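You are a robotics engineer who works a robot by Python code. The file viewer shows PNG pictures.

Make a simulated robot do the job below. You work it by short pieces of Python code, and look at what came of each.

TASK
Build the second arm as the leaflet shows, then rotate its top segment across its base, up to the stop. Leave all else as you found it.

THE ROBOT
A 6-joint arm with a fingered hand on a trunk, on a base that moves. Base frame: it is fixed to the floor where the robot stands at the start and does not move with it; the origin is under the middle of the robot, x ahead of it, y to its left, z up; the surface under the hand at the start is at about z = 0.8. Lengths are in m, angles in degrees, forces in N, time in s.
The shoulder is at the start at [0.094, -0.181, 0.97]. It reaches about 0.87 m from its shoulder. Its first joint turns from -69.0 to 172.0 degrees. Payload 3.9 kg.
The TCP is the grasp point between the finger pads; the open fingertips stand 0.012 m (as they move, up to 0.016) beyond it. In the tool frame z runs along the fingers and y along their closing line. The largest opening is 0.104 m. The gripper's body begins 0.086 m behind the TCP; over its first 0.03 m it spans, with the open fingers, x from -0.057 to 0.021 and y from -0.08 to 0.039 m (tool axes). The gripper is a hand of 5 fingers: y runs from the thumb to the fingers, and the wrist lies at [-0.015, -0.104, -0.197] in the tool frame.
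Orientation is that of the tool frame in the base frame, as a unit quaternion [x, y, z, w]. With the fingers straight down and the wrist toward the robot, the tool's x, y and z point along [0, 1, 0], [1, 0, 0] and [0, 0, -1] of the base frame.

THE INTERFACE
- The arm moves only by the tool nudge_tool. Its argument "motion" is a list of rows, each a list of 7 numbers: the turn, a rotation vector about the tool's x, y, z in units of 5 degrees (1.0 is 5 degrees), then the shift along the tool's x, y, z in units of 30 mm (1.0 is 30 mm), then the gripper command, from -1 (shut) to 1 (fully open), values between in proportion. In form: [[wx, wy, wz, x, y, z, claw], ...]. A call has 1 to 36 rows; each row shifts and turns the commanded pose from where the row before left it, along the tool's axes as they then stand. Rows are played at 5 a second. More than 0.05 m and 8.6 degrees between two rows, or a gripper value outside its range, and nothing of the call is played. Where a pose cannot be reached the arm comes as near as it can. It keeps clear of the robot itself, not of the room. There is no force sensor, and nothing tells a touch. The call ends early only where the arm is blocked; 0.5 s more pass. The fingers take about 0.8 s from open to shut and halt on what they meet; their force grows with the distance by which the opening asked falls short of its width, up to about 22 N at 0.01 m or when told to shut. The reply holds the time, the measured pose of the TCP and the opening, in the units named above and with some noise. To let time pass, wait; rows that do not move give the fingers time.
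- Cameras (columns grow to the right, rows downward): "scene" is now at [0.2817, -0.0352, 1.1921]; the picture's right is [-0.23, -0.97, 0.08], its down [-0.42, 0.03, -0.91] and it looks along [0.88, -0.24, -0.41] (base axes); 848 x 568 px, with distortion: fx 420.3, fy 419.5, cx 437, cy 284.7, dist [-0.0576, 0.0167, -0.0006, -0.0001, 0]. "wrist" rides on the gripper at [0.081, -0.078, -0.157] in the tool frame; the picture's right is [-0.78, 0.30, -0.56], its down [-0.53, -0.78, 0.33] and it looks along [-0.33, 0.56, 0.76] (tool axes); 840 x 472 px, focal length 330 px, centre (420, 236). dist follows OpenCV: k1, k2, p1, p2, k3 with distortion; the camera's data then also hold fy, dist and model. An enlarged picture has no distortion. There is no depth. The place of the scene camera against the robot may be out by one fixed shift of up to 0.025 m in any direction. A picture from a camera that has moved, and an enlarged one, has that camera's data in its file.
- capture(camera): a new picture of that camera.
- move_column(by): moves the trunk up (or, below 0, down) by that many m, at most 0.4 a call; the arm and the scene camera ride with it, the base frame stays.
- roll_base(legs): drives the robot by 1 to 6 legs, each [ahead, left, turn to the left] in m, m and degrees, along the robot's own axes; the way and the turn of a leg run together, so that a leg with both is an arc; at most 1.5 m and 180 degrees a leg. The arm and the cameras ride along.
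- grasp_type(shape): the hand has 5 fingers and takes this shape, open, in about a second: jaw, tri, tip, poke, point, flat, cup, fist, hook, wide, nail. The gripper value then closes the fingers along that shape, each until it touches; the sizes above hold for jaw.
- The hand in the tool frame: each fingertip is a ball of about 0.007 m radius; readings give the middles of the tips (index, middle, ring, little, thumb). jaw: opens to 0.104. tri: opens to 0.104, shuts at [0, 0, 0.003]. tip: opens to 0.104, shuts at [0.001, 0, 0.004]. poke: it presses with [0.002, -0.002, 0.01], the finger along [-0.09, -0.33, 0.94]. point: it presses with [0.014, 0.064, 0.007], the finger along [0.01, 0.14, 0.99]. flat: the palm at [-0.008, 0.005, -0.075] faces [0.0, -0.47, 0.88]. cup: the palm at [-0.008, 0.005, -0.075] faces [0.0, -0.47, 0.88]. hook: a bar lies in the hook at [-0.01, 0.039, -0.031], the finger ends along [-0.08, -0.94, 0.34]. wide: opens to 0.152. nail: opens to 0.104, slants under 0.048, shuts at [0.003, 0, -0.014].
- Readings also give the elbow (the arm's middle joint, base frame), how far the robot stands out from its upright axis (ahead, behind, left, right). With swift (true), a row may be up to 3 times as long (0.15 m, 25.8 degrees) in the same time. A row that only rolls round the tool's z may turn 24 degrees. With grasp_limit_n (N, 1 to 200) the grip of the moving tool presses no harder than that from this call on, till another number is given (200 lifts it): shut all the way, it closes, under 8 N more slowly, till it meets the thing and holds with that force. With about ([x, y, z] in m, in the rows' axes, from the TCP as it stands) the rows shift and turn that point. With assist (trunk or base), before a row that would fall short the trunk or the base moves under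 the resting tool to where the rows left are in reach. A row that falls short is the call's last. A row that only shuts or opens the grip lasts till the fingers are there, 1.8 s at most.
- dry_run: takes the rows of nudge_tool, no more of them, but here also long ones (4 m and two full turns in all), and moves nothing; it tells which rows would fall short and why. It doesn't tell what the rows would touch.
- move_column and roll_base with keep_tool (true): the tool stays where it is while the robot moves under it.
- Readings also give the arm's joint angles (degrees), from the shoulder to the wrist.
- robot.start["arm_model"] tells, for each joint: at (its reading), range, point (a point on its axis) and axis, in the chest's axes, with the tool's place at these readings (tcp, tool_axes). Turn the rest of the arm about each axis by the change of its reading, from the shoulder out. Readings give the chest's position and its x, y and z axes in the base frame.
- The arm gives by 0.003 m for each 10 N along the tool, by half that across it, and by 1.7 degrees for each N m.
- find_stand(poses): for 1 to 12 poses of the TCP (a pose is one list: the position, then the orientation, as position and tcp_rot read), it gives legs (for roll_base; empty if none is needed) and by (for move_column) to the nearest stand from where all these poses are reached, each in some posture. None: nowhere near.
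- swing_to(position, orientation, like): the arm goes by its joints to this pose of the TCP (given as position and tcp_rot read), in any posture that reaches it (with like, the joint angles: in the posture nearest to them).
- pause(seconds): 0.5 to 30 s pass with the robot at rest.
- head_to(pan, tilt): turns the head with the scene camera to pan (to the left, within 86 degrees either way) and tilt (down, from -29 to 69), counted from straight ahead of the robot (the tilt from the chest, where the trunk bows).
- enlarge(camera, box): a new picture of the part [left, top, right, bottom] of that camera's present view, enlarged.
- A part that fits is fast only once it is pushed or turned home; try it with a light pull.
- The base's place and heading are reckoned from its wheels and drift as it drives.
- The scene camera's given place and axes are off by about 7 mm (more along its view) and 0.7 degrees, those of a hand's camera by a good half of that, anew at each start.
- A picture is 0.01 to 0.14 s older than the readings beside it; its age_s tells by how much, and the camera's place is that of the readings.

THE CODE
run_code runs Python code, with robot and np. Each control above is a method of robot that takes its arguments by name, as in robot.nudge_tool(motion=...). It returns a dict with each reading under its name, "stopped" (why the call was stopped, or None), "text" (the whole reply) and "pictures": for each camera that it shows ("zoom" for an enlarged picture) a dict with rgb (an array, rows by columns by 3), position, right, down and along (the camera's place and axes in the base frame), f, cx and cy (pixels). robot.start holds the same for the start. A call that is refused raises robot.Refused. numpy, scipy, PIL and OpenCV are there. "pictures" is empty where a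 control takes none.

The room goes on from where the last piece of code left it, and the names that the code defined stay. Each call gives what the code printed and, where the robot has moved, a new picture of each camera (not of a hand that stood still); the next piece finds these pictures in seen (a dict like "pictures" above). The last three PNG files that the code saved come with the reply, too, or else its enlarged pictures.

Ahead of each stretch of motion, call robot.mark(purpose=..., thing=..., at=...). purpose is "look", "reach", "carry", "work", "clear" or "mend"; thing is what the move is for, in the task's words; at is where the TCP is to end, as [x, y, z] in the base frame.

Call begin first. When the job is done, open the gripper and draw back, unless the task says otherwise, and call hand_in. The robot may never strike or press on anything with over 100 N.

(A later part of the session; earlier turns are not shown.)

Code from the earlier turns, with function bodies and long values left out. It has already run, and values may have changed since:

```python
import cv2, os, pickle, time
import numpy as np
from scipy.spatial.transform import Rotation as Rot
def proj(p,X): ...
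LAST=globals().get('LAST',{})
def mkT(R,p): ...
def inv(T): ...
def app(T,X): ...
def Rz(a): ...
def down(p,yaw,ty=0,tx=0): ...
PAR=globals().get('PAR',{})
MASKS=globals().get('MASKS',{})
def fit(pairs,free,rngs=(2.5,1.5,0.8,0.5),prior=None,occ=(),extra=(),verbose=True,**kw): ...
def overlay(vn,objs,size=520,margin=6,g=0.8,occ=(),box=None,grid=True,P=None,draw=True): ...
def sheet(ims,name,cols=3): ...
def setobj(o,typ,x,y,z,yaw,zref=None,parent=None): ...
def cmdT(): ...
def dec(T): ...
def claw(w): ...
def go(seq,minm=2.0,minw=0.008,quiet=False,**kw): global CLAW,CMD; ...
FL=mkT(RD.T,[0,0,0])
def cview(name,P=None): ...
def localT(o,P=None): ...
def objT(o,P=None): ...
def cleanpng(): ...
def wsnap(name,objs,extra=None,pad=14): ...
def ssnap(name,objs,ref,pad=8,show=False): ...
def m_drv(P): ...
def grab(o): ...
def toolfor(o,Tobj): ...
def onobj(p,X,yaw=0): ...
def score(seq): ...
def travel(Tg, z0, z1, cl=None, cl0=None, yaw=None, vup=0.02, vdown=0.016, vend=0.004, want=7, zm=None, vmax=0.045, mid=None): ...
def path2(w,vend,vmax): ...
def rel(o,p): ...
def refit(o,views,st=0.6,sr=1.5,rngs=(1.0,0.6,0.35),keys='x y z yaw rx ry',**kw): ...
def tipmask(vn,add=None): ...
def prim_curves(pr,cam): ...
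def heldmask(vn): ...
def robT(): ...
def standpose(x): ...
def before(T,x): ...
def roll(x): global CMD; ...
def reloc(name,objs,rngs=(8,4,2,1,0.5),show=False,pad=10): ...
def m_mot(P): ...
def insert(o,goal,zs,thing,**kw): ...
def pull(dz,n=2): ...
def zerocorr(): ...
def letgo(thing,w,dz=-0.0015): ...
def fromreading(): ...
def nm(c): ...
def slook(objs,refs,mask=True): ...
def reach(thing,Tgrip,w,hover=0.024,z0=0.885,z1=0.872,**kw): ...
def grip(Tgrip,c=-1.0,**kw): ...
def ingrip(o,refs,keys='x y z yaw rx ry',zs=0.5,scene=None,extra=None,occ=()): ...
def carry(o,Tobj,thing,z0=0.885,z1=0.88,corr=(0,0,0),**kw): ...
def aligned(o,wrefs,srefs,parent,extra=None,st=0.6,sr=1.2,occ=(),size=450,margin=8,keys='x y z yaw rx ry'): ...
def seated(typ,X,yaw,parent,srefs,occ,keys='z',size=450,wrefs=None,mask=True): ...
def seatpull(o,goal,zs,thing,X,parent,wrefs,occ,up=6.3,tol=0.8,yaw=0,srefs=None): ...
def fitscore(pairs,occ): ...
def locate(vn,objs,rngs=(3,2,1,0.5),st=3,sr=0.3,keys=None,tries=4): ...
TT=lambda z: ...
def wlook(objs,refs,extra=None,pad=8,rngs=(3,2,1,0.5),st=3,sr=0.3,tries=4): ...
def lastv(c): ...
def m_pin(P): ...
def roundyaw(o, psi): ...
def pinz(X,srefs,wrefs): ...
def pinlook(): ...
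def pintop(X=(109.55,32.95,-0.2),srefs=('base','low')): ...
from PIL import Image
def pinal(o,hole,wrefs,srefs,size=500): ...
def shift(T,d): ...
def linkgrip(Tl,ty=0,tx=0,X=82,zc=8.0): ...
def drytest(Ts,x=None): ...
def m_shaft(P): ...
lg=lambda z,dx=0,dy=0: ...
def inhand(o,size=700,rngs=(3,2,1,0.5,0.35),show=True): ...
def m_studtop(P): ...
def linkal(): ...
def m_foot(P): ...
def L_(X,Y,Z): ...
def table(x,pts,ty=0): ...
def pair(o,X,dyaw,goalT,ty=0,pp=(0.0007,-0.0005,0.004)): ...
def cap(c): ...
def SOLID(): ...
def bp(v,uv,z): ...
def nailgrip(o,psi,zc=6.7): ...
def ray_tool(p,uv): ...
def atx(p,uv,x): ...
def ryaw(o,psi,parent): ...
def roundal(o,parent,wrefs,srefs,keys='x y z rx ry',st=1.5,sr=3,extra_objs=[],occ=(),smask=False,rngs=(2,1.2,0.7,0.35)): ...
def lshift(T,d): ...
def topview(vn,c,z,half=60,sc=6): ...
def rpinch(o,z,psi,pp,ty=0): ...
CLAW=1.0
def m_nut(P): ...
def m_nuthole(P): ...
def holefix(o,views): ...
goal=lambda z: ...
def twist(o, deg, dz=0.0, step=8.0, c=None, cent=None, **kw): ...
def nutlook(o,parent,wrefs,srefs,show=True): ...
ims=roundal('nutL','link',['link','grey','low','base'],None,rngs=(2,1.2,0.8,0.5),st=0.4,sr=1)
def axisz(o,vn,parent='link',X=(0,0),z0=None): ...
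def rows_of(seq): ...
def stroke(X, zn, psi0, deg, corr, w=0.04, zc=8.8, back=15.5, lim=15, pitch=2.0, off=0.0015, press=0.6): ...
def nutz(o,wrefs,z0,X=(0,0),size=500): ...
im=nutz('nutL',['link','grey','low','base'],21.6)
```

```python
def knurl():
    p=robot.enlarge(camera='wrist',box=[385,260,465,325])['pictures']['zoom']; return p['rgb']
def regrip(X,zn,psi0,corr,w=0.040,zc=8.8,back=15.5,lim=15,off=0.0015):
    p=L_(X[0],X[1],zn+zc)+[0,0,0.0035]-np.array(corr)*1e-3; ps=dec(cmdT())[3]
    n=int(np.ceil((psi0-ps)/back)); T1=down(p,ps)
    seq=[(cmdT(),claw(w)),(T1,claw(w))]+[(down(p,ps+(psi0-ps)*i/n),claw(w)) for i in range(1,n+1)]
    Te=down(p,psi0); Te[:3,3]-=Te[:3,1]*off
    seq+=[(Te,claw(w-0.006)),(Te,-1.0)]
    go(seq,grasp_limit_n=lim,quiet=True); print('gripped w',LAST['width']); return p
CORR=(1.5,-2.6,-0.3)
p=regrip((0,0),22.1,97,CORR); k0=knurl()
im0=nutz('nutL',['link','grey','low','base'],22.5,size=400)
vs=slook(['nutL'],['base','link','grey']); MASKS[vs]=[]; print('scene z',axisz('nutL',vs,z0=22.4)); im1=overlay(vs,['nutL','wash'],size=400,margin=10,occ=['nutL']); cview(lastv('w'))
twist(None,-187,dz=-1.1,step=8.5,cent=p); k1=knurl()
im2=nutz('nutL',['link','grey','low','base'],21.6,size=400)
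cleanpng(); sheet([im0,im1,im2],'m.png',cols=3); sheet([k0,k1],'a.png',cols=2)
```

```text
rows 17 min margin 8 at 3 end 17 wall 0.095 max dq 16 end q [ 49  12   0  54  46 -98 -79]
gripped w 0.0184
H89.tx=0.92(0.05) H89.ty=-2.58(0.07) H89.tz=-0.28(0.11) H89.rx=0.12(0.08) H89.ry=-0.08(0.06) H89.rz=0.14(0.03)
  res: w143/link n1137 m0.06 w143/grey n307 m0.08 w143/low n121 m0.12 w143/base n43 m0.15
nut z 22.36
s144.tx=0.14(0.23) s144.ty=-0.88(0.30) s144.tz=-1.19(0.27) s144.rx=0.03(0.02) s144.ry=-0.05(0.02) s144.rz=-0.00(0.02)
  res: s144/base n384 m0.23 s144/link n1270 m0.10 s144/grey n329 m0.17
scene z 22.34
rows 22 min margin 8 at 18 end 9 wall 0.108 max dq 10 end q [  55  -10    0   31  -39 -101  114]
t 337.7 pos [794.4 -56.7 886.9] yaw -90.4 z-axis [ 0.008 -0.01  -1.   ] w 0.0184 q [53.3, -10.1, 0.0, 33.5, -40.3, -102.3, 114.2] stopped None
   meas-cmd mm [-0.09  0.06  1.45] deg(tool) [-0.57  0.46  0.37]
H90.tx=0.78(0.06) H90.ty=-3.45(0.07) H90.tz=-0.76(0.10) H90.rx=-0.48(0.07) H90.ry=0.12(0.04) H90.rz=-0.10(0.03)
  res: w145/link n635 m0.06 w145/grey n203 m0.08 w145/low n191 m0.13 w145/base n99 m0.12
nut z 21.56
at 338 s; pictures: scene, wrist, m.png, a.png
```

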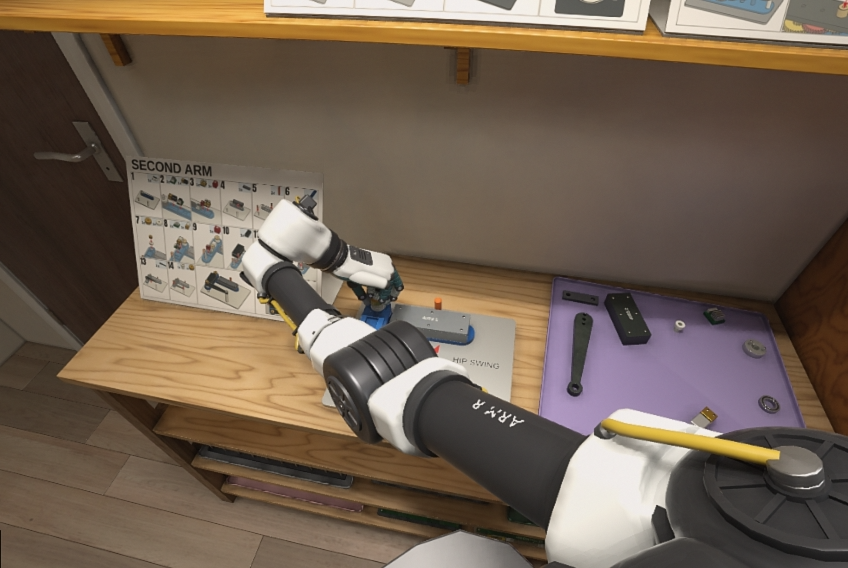

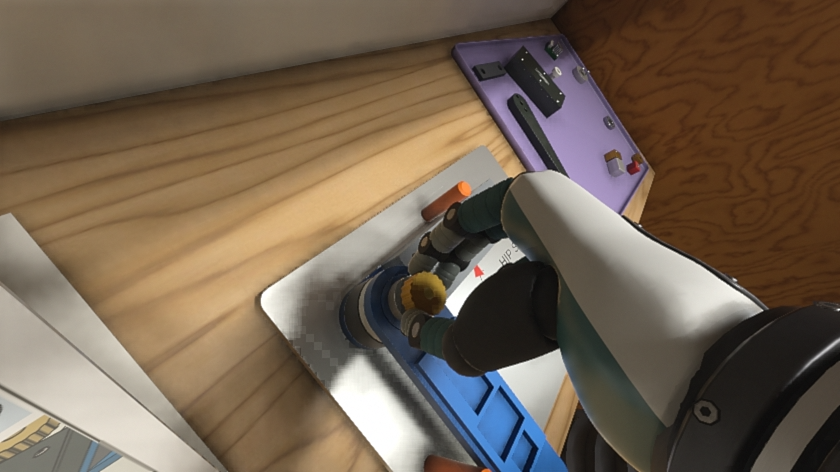

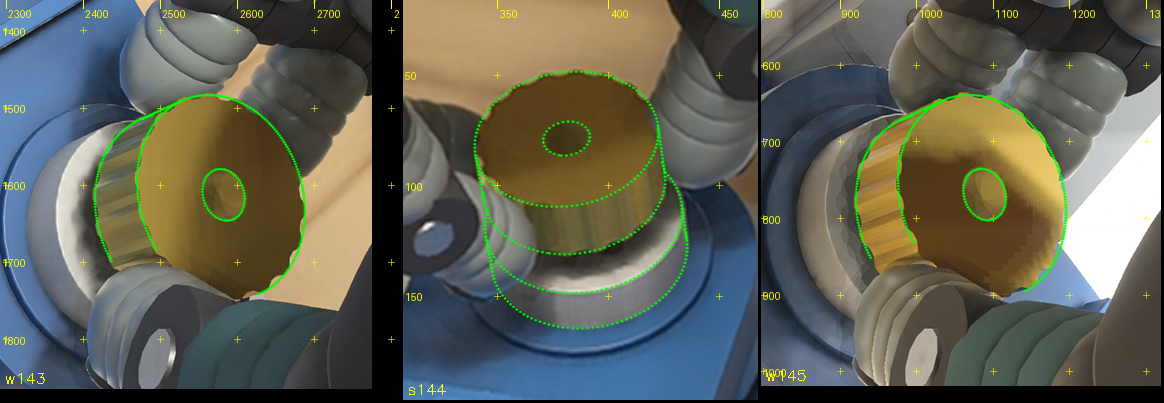

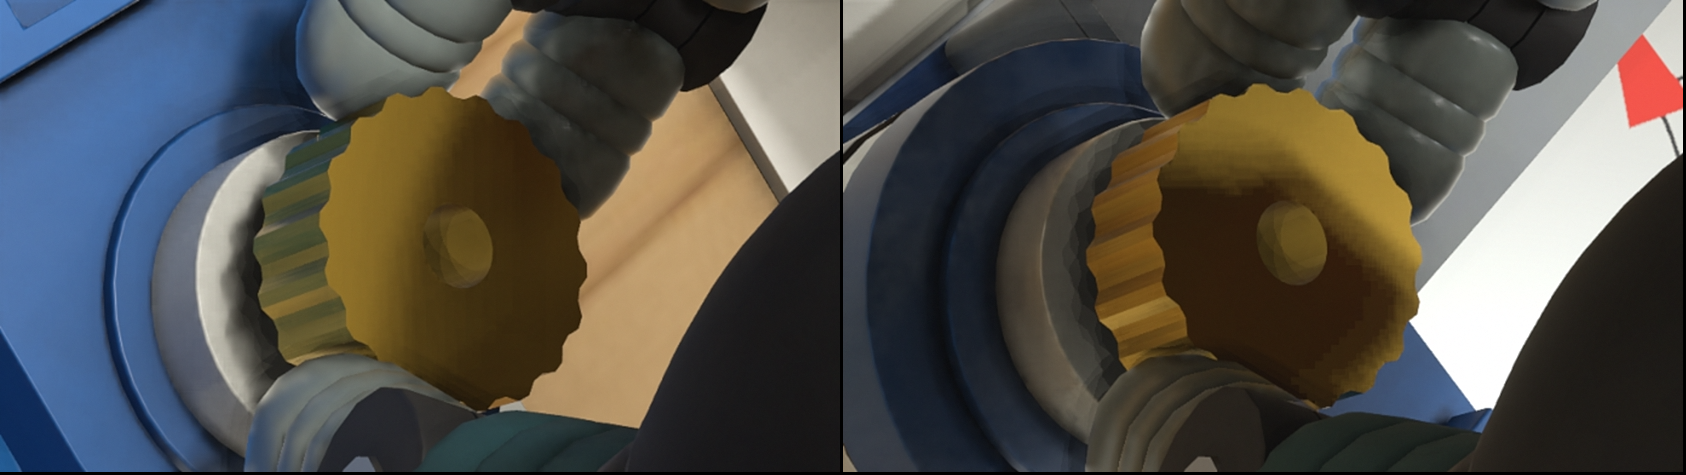

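```python
ks=[];ims=[]
for i in range(2):
    zn=PAR['nutL.z']
    p=regrip((0,0),zn,97,(1.2,-2.8,-0.4)); k0=knurl()
    twist(None,-187,dz=-1.1,step=8.5,cent=p); ks+=[k0,knurl()]
    ims.append(nutz('nutL',['link','grey','low','base'],zn-0.4,size=400))
    if zn-PAR['nutL.z']<0.3: break
cleanpng(); sheet(ims+[overlay(lastv('w'),['link','pin1'],size=500)],'m.png',cols=3); sheet([cv2.resize(k,(630,354)) for k in ks],'a.png',cols=2); v=cview(lastv('w'))
```

```text
rows 17 min margin 8 at 3 end 17 wall 0.094 max dq 16 end q [ 49  12   0  54  46 -98 -80]
gripped w 0.0194
rows 22 min margin 8 at 18 end 9 wall 0.107 max dq 10 end q [  54  -10    0   31  -39 -101  114]
t 348.6 pos [794.8 -57.  882.9] yaw -90.1 z-axis [ 0.004 -0.004 -1.   ] w 0.0184 q [53.3, -10.0, 0.0, 33.1, -39.9, -102.0, 114.2] stopped None
   meas-cmd mm [ 0.01 -0.44 -2.11] deg(tool) [-0.23  0.23  0.14]
H91.tx=0.03(0.06) H91.ty=-4.00(0.06) H91.tz=-2.23(0.10) H91.rx=-0.20(0.06) H91.ry=0.28(0.04) H91.rz=-0.03(0.03)
  res: w146/link n629 m0.06 w146/grey n198 m0.07 w146/low n188 m0.12 w146/base n92 m0.11
nut z 21.14
rows 17 min margin 8 at 3 end 17 wall 0.094 max dq 16 end q [ 49  12   0  54  46 -98 -80]
gripped w 0.0202
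rows 22 min margin 8 at 18 end 9 wall 0.107 max dq 10 end q [  55  -10    0   30  -39 -101  114]
t 359.5 pos [795.6 -57.  882.3] yaw -90.3 z-axis [ 0.002 -0.004 -1.   ] w 0.0188 q [53.6, -9.9, 0.0, 32.5, -39.7, -101.7, 114.4] stopped None
   meas-cmd mm [ 0.81 -0.44 -2.29] deg(tool) [-0.23  0.11  0.25]
H92.tx=1.21(0.06) H92.ty=-4.22(0.06) H92.tz=-3.14(0.10) H92.rx=-0.14(0.06) H92.ry=0.34(0.04) H92.rz=-0.07(0.03)
  res: w147/link n623 m0.07 w147/grey n199 m0.10 w147/low n183 m0.11 w147/base n87 m0.11
nut z 20.68
at 360 s; pictures: scene, wrist, m.png, a.png
```

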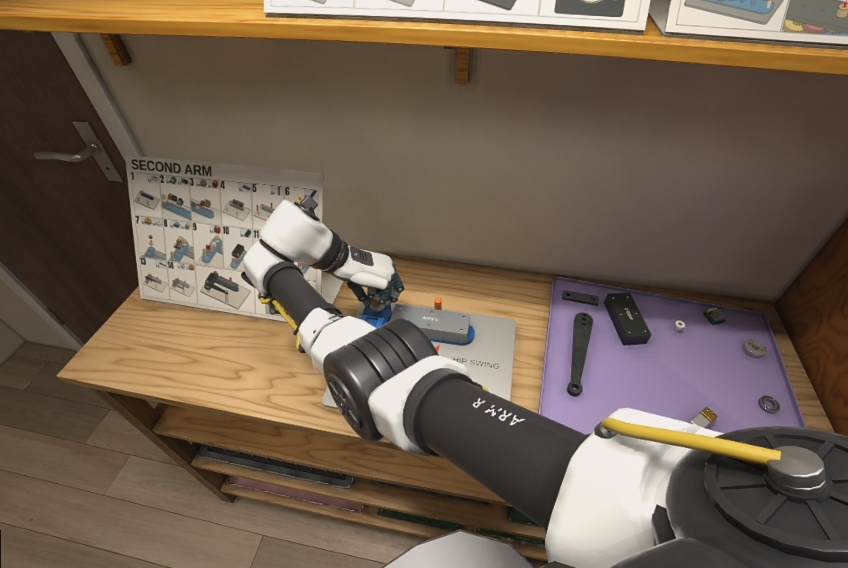

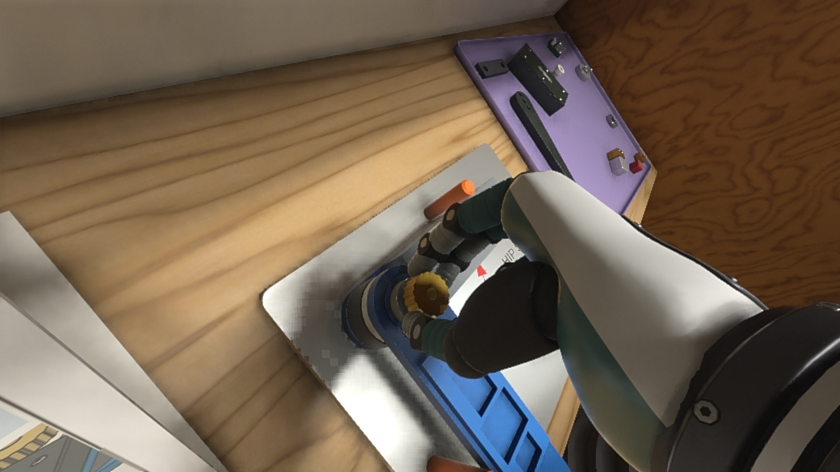

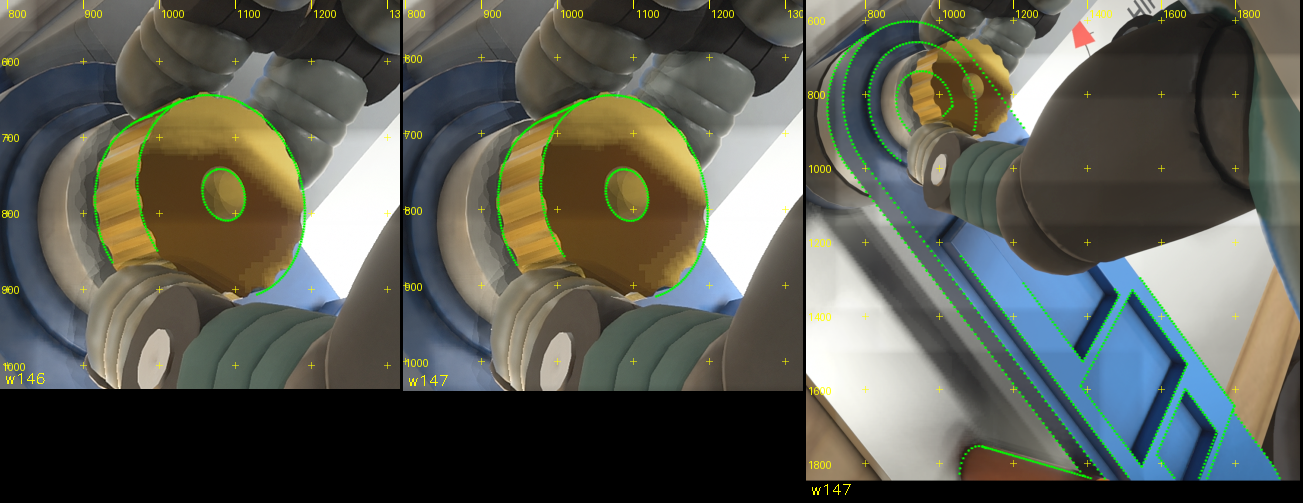

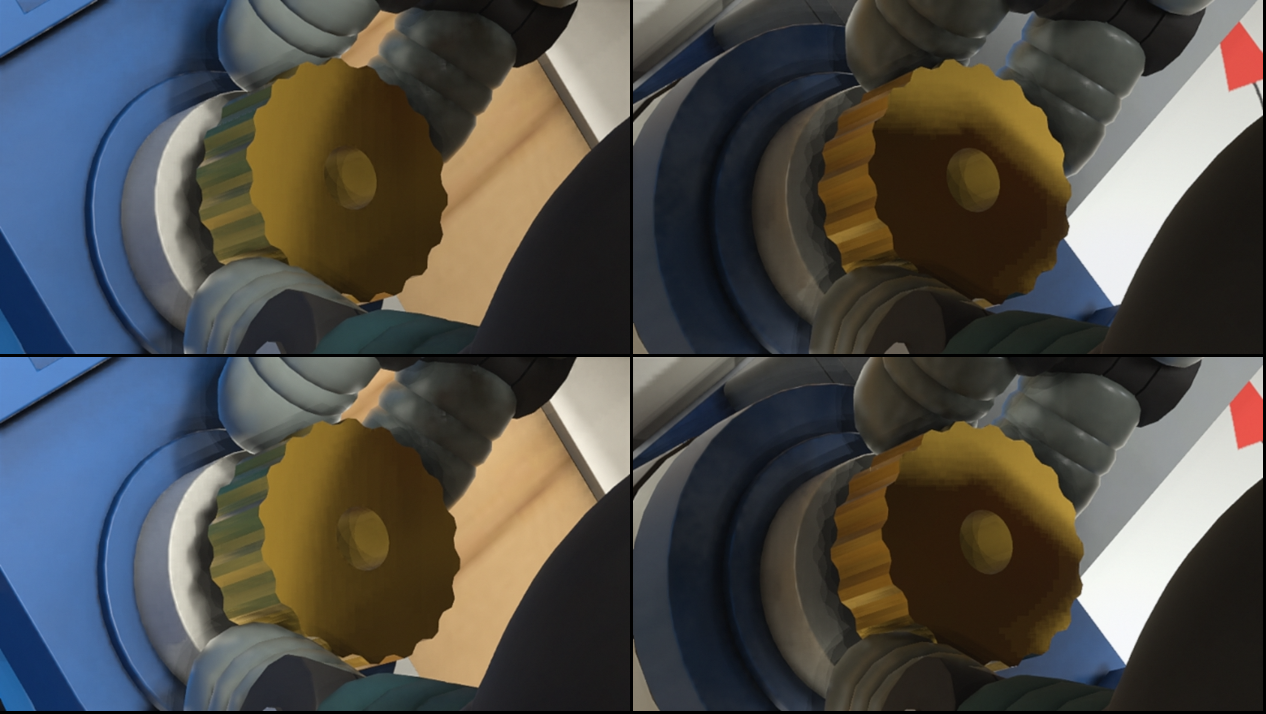

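```python
def halfturn(o,X,corr,wrefs,psi0=97,deg=187,lim=15,zc=8.8):
    zn=PAR[o+'.z']
    p=regrip(X,zn,psi0,corr,lim=lim,zc=zc); k0=knurl()
    twist(None,-deg,dz=-0.8,step=8.5,cent=p); k1=knurl()
    im=nutz(o,wrefs,zn-0.3,X=X,size=400); vn=lastv('w')
    setobj('lk','link',PAR['link.x'],PAR['link.y'],PAR['link.z'],PAR['link.yaw'],parent='base'); fit([(vn,'lk')],['lk.yaw'],rngs=(2,1,0.5),occ=[o])
    cleanpng(); sheet([im,overlay(vn,['link','pin1'],size=500)],'m.png',cols=3); sheet([cv2.resize(k,(630,354)) for k in (k0,k1)],'a.png',cols=2); cview(vn)
halfturn('nutL',(0,0),(1.2,-3.0,-0.6),['link','grey','low','base'])
```

```text
rows 17 min margin 8 at 3 end 17 wall 0.095 max dq 16 end q [ 49  12   0  54  46 -98 -79]
gripped w 0.0196
rows 22 min margin 8 at 18 end 9 wall 0.107 max dq 10 end q [  55  -10    0   31  -39 -101  114]
t 370.2 pos [795.  -56.2 881.7] yaw -90.3 z-axis [ 0.004 -0.002 -1.   ] w 0.0188 q [53.2, -10.0, 0.0, 33.2, -39.8, -101.8, 114.3] stopped None
   meas-cmd mm [ 0.21  0.16 -2.93] deg(tool) [-0.11  0.23  0.25]
H93.tx=0.63(0.06) H93.ty=-4.10(0.06) H93.tz=-4.29(0.10) H93.rx=-0.07(0.06) H93.ry=0.41(0.04) H93.rz=-0.05(0.03)
  res: w148/link n620 m0.07 w148/grey n200 m0.09 w148/low n181 m0.09 w148/base n83 m0.10
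nut z 20.2
lk.yaw=-90.02(0.02)
  res: w148/lk n627 m0.07
at 370 s; pictures: scene, wrist, m.png, a.png
```

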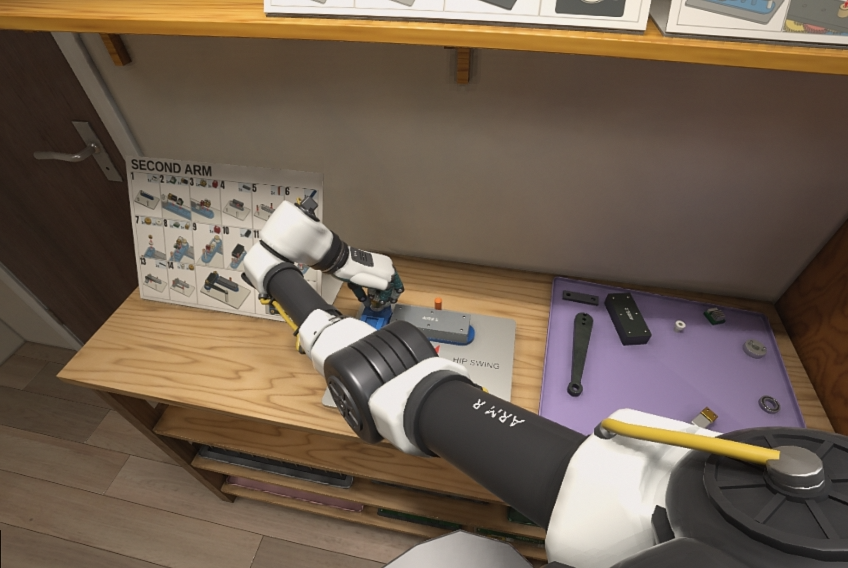

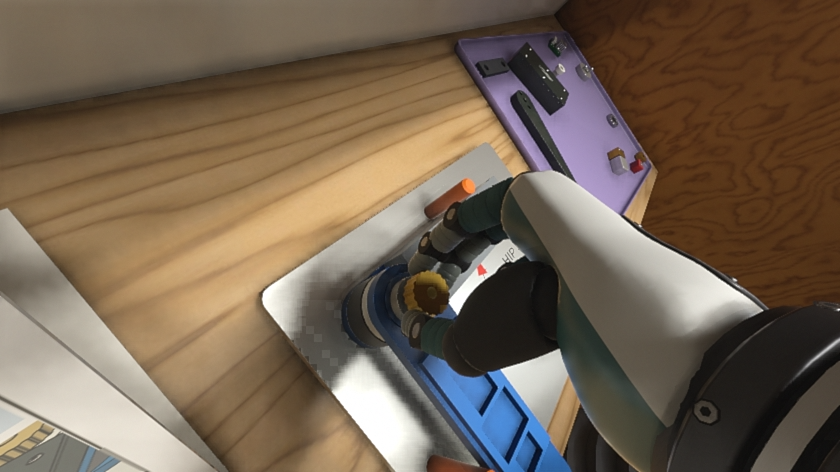

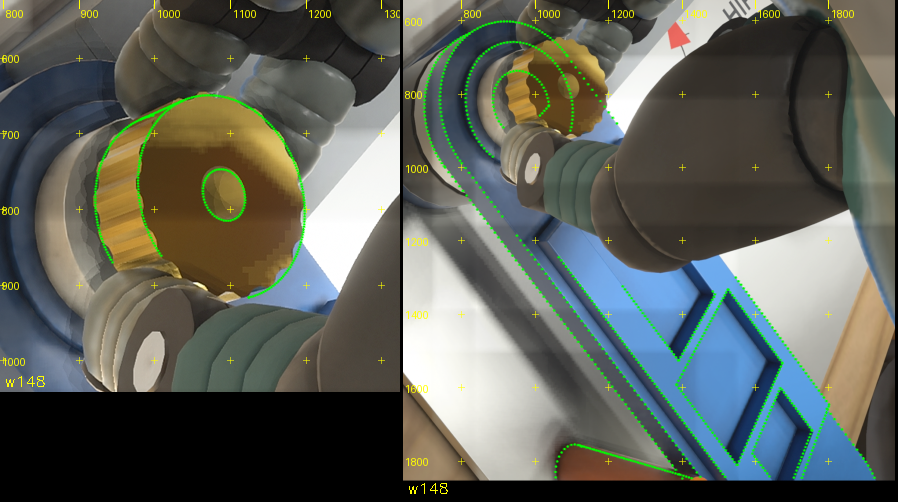

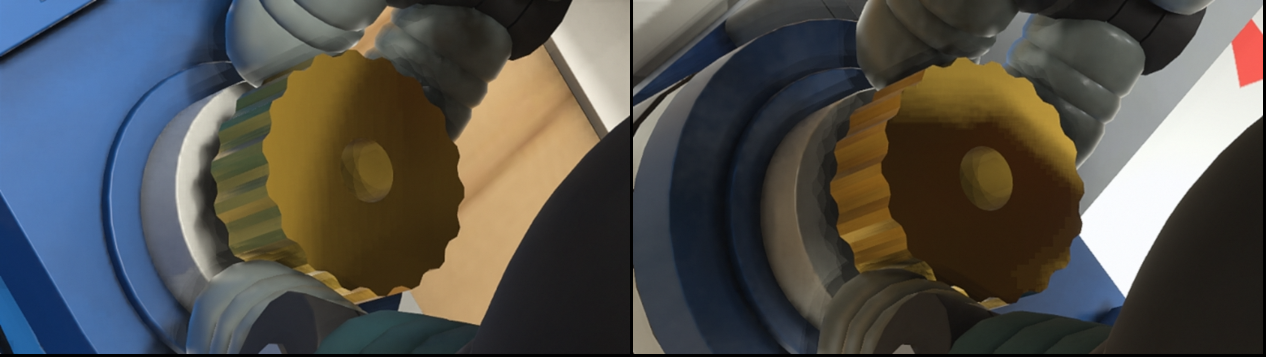

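```python
halfturn('nutL',(0,0),(1.2,-3.0,-0.6),['link','grey','low','base'],zc=10.3)
print(LAST['chest position'],LAST['fingertips'])
```

```text
rows 17 min margin 8 at 3 end 17 wall 0.095 max dq 16 end q [ 49  12   0  54  46 -98 -80]
gripped w 0.0202
rows 22 min margin 8 at 18 end 9 wall 0.107 max dq 10 end q [  54  -10    0   31  -39 -101  114]
t 381.0 pos [796.1 -56.9 884.1] yaw -90.3 z-axis [ 0.006 -0.002 -1.   ] w 0.018 q [53.4, -10.0, 0.0, 33.0, -39.8, -101.8, 114.2] stopped None
   meas-cmd mm [ 1.31 -0.54 -1.55] deg(tool) [-0.11  0.34  0.25]
H94.tx=1.63(0.06) H94.ty=-4.26(0.07) H94.tz=-3.25(0.11) H94.rx=-0.06(0.07) H94.ry=0.23(0.04) H94.rz=0.02(0.03)
  res: w149/link n624 m0.07 w149/grey n190 m0.11 w149/low n188 m0.11 w149/base n92 m0.11
nut z 19.7
lk.yaw=-90.01(0.02)
  res: w149/lk n626 m0.07
[0.1467, -0.0224, 1.2759] [[0.0091, 0.014, 0.0026], [-0.0083, 0.0172, 0.0042], [-0.0252, -0.0045, -0.0652], [-0.0372, -0.0062, -0.07], [0.0, -0.017, 0.0025]]
at 381 s; pictures: scene, wrist, m.png, a.png
```

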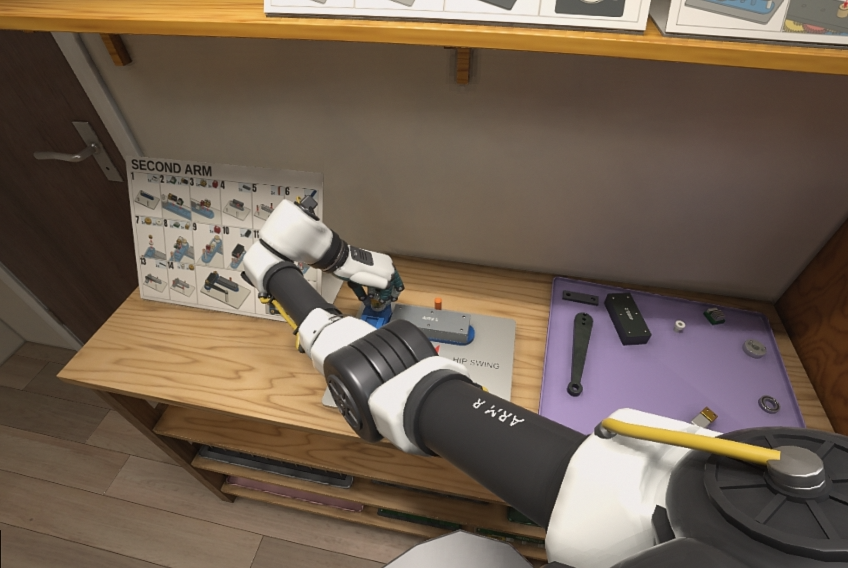

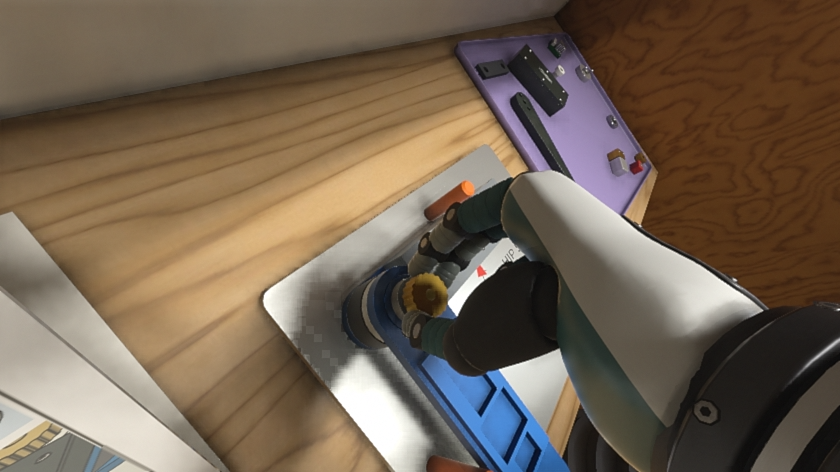

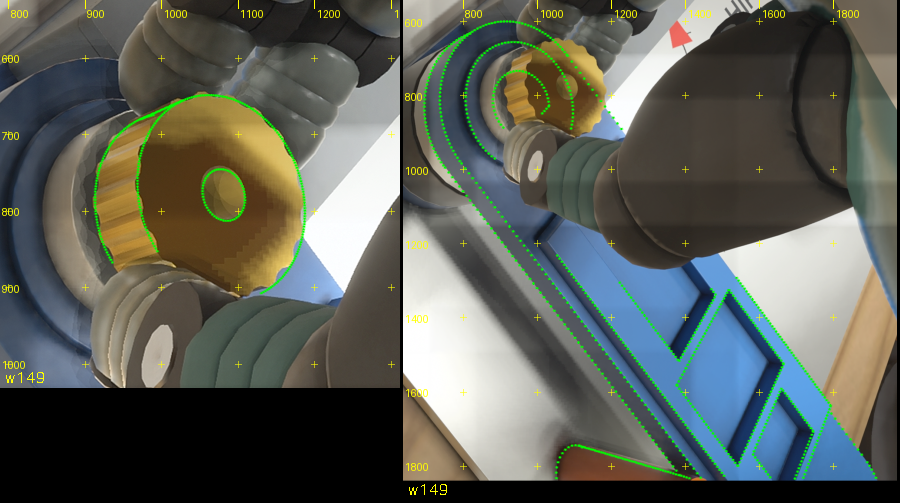

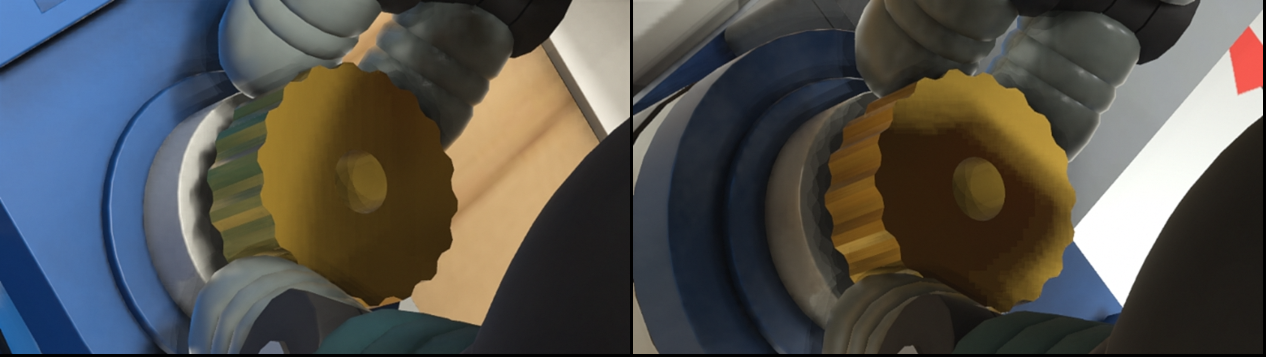

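```python
def phase(o,vn,X=(0,0),parent='link',N=None):
    # angle of the knurl teeth on the nut's top edge, in the hand's frame and in the link's frame
    v=cview(vn); th=np.radians(np.arange(0,360,1.0)); rr=np.arange(10.8,14.0,0.05); z=PAR[o+'.z']+PAR['nut.h']
    Pl=np.stack([X[0]+rr[None]*np.cos(th[:,None]),X[1]+rr[None]*np.sin(th[:,None]),np.full((len(th),len(rr)),z)],-1)
    uv=proj(v,app(objT(parent),Pl.reshape(-1,3)*1e-3)).reshape(len(th),len(rr),2).astype(np.float32)-0.5
    a=cv2.remap(v['rgb'],uv[...,0],uv[...,1],cv2.INTER_LINEAR); return np.ascontiguousarray(a.transpose(1,0,2))
p=regrip((0,0),19.7,97,(1.2,-3.2,-1.2),zc=10.0); ks=[knurl()]
twist(None,-60,dz=-0.4,step=8.5,cent=p); ks.append(knurl())
im=nutz('nutL',['link','grey','low','base'],19.6,size=400); vn=lastv('w')
setobj('lk','link',PAR['link.x'],PAR['link.y'],PAR['link.z'],PAR['link.yaw'],parent='base'); fit([(vn,'lk')],['lk.yaw'],rngs=(2,1,0.5),occ=['nutL']); cview(vn)
cleanpng(); sheet(ks,'a.png',cols=2)
```

```text
rows 17 min margin 8 at 3 end 17 wall 0.095 max dq 16 end q [ 50  12   0  53  46 -98 -80]
gripped w 0.0186
rows 8 min margin 20 at 0 end 25 wall 0.106 max dq 8 end q [ 29   6   0  86  18 -79 -18]
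t 388.9 pos [792.  -58.3 885.9] yaw 36.5 z-axis [-0.004  0.002 -1.   ] w 0.0182 q [28.1, 6.0, 0.0, 87.4, 17.5, -79.3, -17.6] stopped None
   meas-cmd mm [-1.59  0.26  0.05] deg(tool) [0.1 0.2 0.5]
H95.tx=0.08(0.06) H95.ty=-3.61(0.05) H95.tz=-2.43(0.10) H95.rx=0.55(0.06) H95.ry=0.05(0.09) H95.rz=0.12(0.03)
  res: w150/link n1018 m0.06 w150/grey n166 m0.10 w150/low n53 m0.08 w150/base n37 m0.16
nut z 19.53
lk.yaw=-90.01(0.01)
  res: w150/lk n1014 m0.07
at 389 s; pictures: scene, wrist, a.png
```

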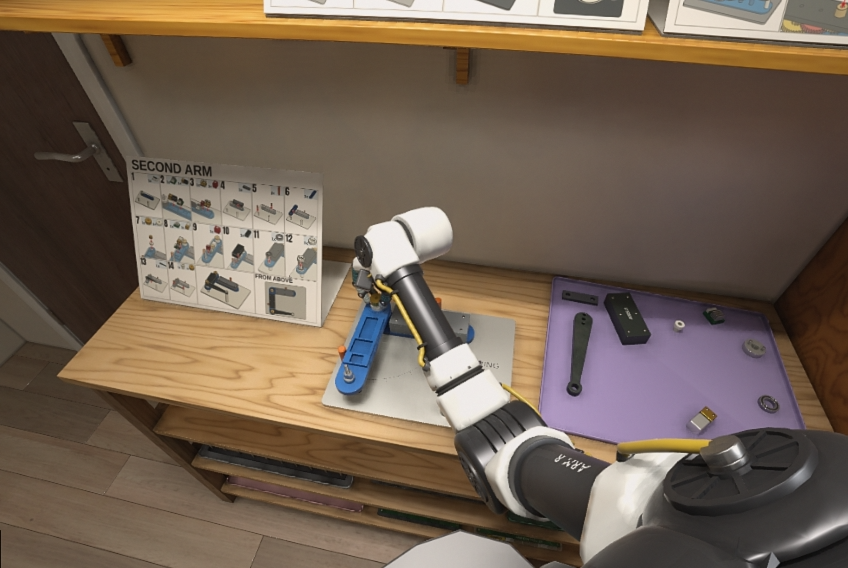

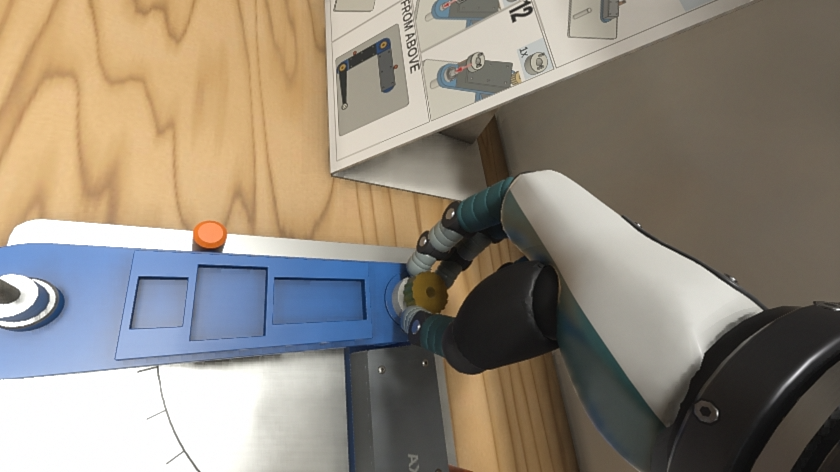

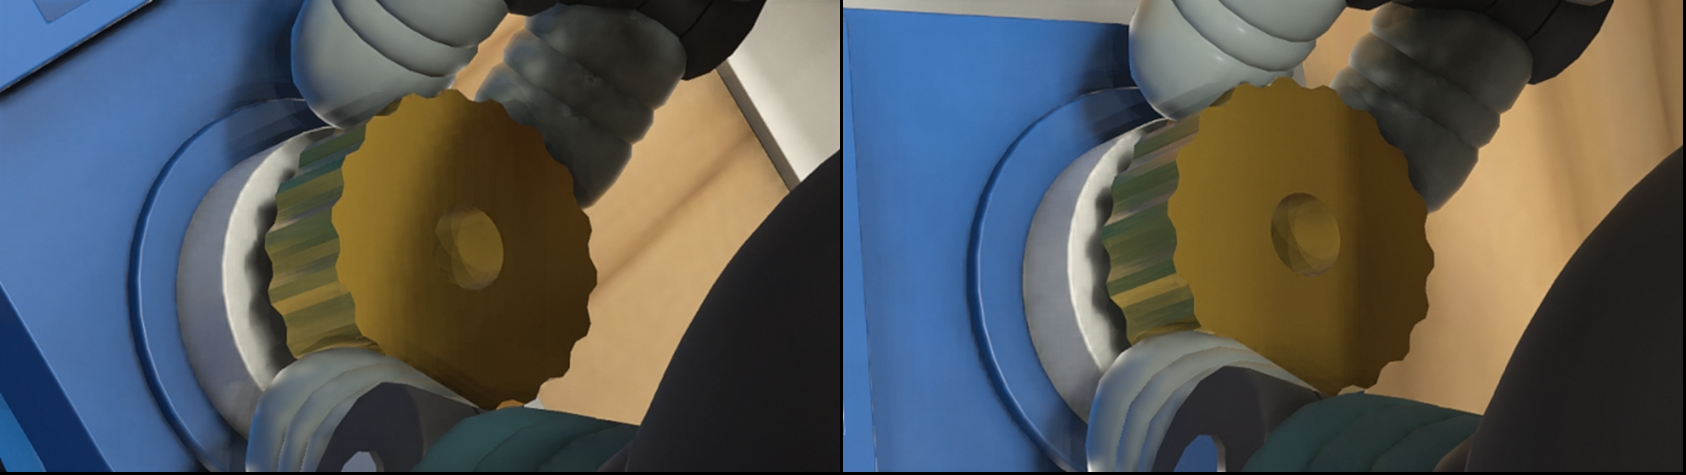

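```python
def part(o,deg,X=(0,0),wrefs=['link','grey','low','base'],dz=-0.2):
    k0=knurl(); twist(None,-deg,dz=dz,step=8.5,cent=p); k1=knurl()
    im=nutz(o,wrefs,PAR[o+'.z']-0.1,X=X,size=400); vn=lastv('w')
    setobj('lk','link',PAR['link.x'],PAR['link.y'],PAR['link.z'],PAR['link.yaw'],parent='base'); fit([(vn,'lk')],['lk.yaw'],rngs=(2,1,0.5),occ=[o]); cview(vn)
    cleanpng(); sheet([k0,k1],'a.png',cols=2)
part('nutL',63)
```

```text
rows 8 min margin 10 at 7 end 10 wall 0.213 max dq 8 end q [ 31  -9   0  75 -34 -79  45]
t 390.8 pos [792.2 -55.8 884.2] yaw -26.2 z-axis [ 0.007 -0.    -1.   ] w 0.0181 q [29.6, -9.0, 0.0, 77.0, -34.6, -78.8, 45.0] stopped None
   meas-cmd mm [-1.25  1.2  -1.45] deg(tool) [-0.38  0.17  0.15]
H96.tx=0.28(0.06) H96.ty=-3.15(0.07) H96.tz=-1.64(0.13) H96.rx=0.06(0.04) H96.ry=-0.37(0.08) H96.rz=0.24(0.03)
  res: w151/link n473 m0.10 w151/grey n179 m0.04 w151/low n154 m0.14 w151/base n54 m0.07
nut z 19.97
lk.yaw=-90.07(0.04)
  res: w151/lk n478 m0.09
at 391 s; pictures: scene, wrist, a.png
```

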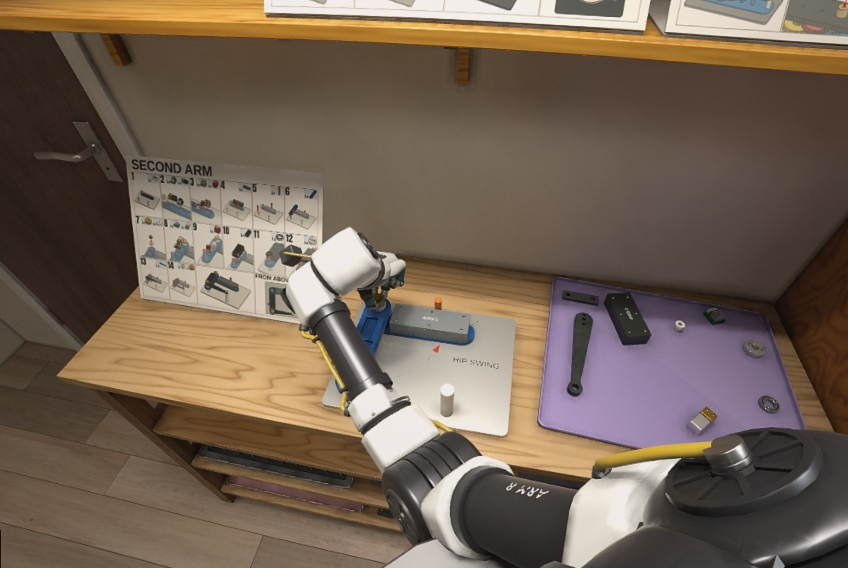

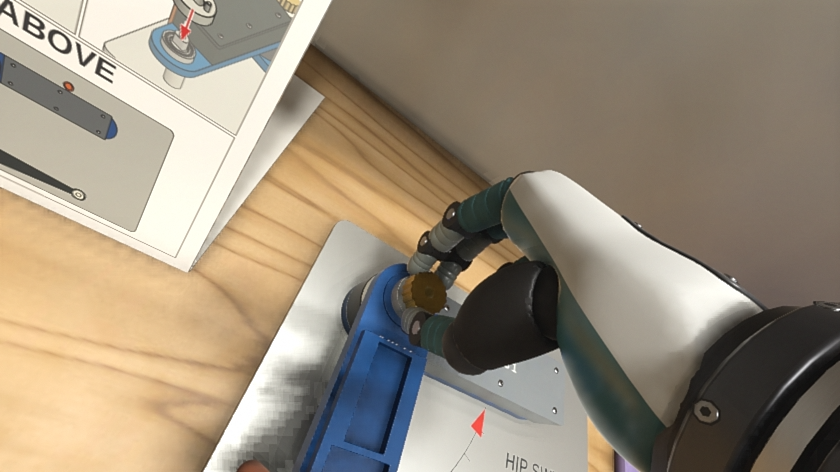

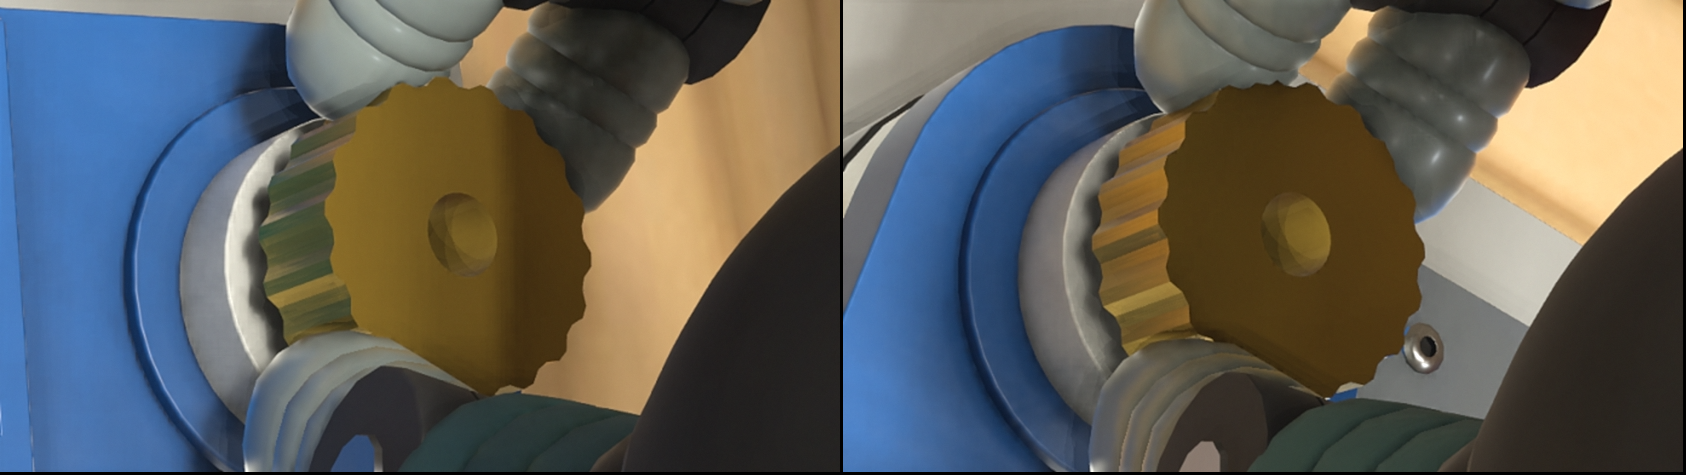

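```python
PAR['nutL.z']=19.4
part('nutL',63)
```

```text
rows 8 min margin 8 at 4 end 9 wall 0.220 max dq 9 end q [  54  -10    0   32  -39 -101  113]
t 392.8 pos [796.4 -55.5 884.6] yaw -89.5 z-axis [ 0.012 -0.004 -1.   ] w 0.0171 q [52.7, -10.1, 0.0, 34.3, -40.5, -101.7, 113.3] stopped None
   meas-cmd mm [ 1.63  0.66 -0.85] deg(tool) [-0.23  0.69  0.45]
H97.tx=2.20(0.06) H97.ty=-4.26(0.07) H97.tz=-2.57(0.11) H97.rx=-0.14(0.07) H97.ry=-0.02(0.04) H97.rz=-0.16(0.03)
  res: w152/link n625 m0.07 w152/grey n166 m0.11 w152/low n192 m0.14 w152/base n88 m0.08
nut z 19.21
lk.yaw=-90.01(0.02)
  res: w152/lk n626 m0.06
at 393 s; pictures: scene, wrist, a.png
```

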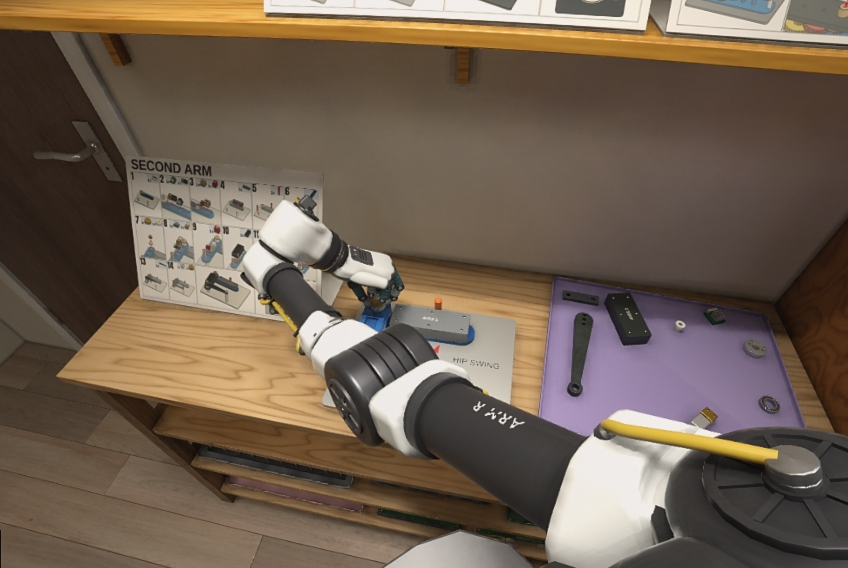

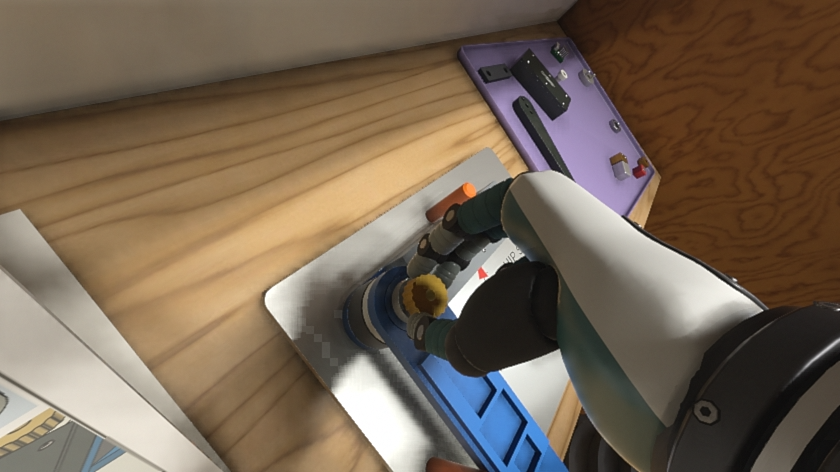

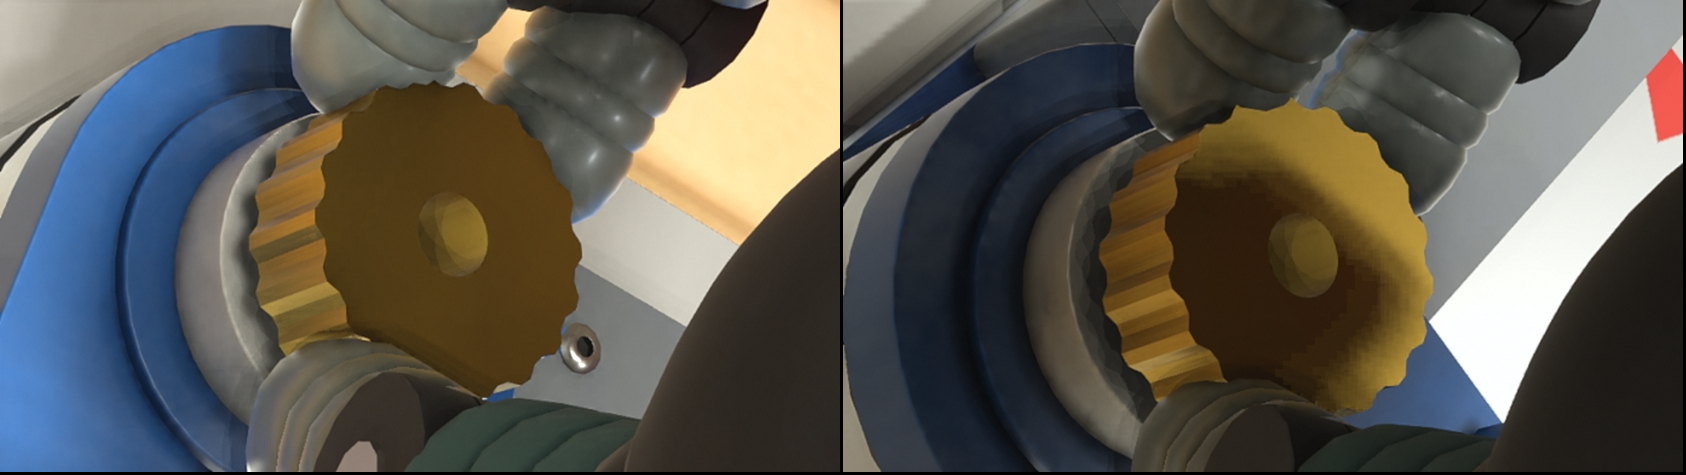

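```python
print(LAST['fingertips'])
def teeth(o,vn,X=(0,0)):
    a=phase(o,vn,X); return cv2.resize(a,(1440,128),interpolation=cv2.INTER_CUBIC)
t0=teeth('nutL',lastv('w'))
p=regrip((0,0),19.3,-44.5,(1.2,-3.6,-1.2),zc=10.0,w=0.036); print(LAST['fingertips'])
part('nutL',45); print(LAST['fingertips'])
t1=teeth('nutL',lastv('w')); cview(lastv('w'))
Image.fromarray(np.vstack([t0,t1])).save('b.png')
```

```text
[[0.0092, 0.0153, 0.0042], [-0.0081, 0.017, 0.0037], [-0.0258, -0.0041, -0.0652], [-0.0368, -0.0048, -0.0712], [-0.0033, -0.0159, 0.0031]]
rows 7 min margin 8 at 3 end 8 wall 0.223 max dq 17 end q [ 35 -10   0  67 -42 -85  64]
gripped w 0.0201
[[0.0088, 0.0176, 0.0033], [-0.0088, 0.0162, 0.0038], [-0.0255, -0.0067, -0.0626], [-0.0367, -0.0078, -0.0686], [-0.0001, -0.0156, 0.003]]
rows 6 min margin 8 at 1 end 9 wall 0.223 max dq 9 end q [  54  -10    0   31  -39 -101  114]
t 398.0 pos [792.4 -57.1 883.4] yaw -89.7 z-axis [-0.006 -0.006 -1.   ] w 0.0196 q [53.1, -10.1, 0.0, 33.3, -40.1, -102.0, 113.4] stopped None
   meas-cmd mm [-2.38 -1.34 -2.25] deg(tool) [-0.34 -0.34  0.18]
H98.tx=-2.11(0.05) H98.ty=-5.16(0.06) H98.tz=-3.72(0.10) H98.rx=-0.19(0.06) H98.ry=0.80(0.04) H98.rz=0.13(0.03)
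  res: w153/link n651 m0.08 w153/grey n204 m0.08 w153/low n194 m0.12 w153/base n95 m0.08
nut z 19.32
lk.yaw=-90.02(0.02)
  res: w153/lk n642 m0.07
[[0.0094, 0.0173, 0.0023], [-0.009, 0.0137, 0.0031], [-0.0252, -0.0052, -0.0669], [-0.0371, -0.0054, -0.0712], [-0.0055, -0.0148, 0.0023]]
at 398 s; pictures: scene, wrist, a.png, b.png
```

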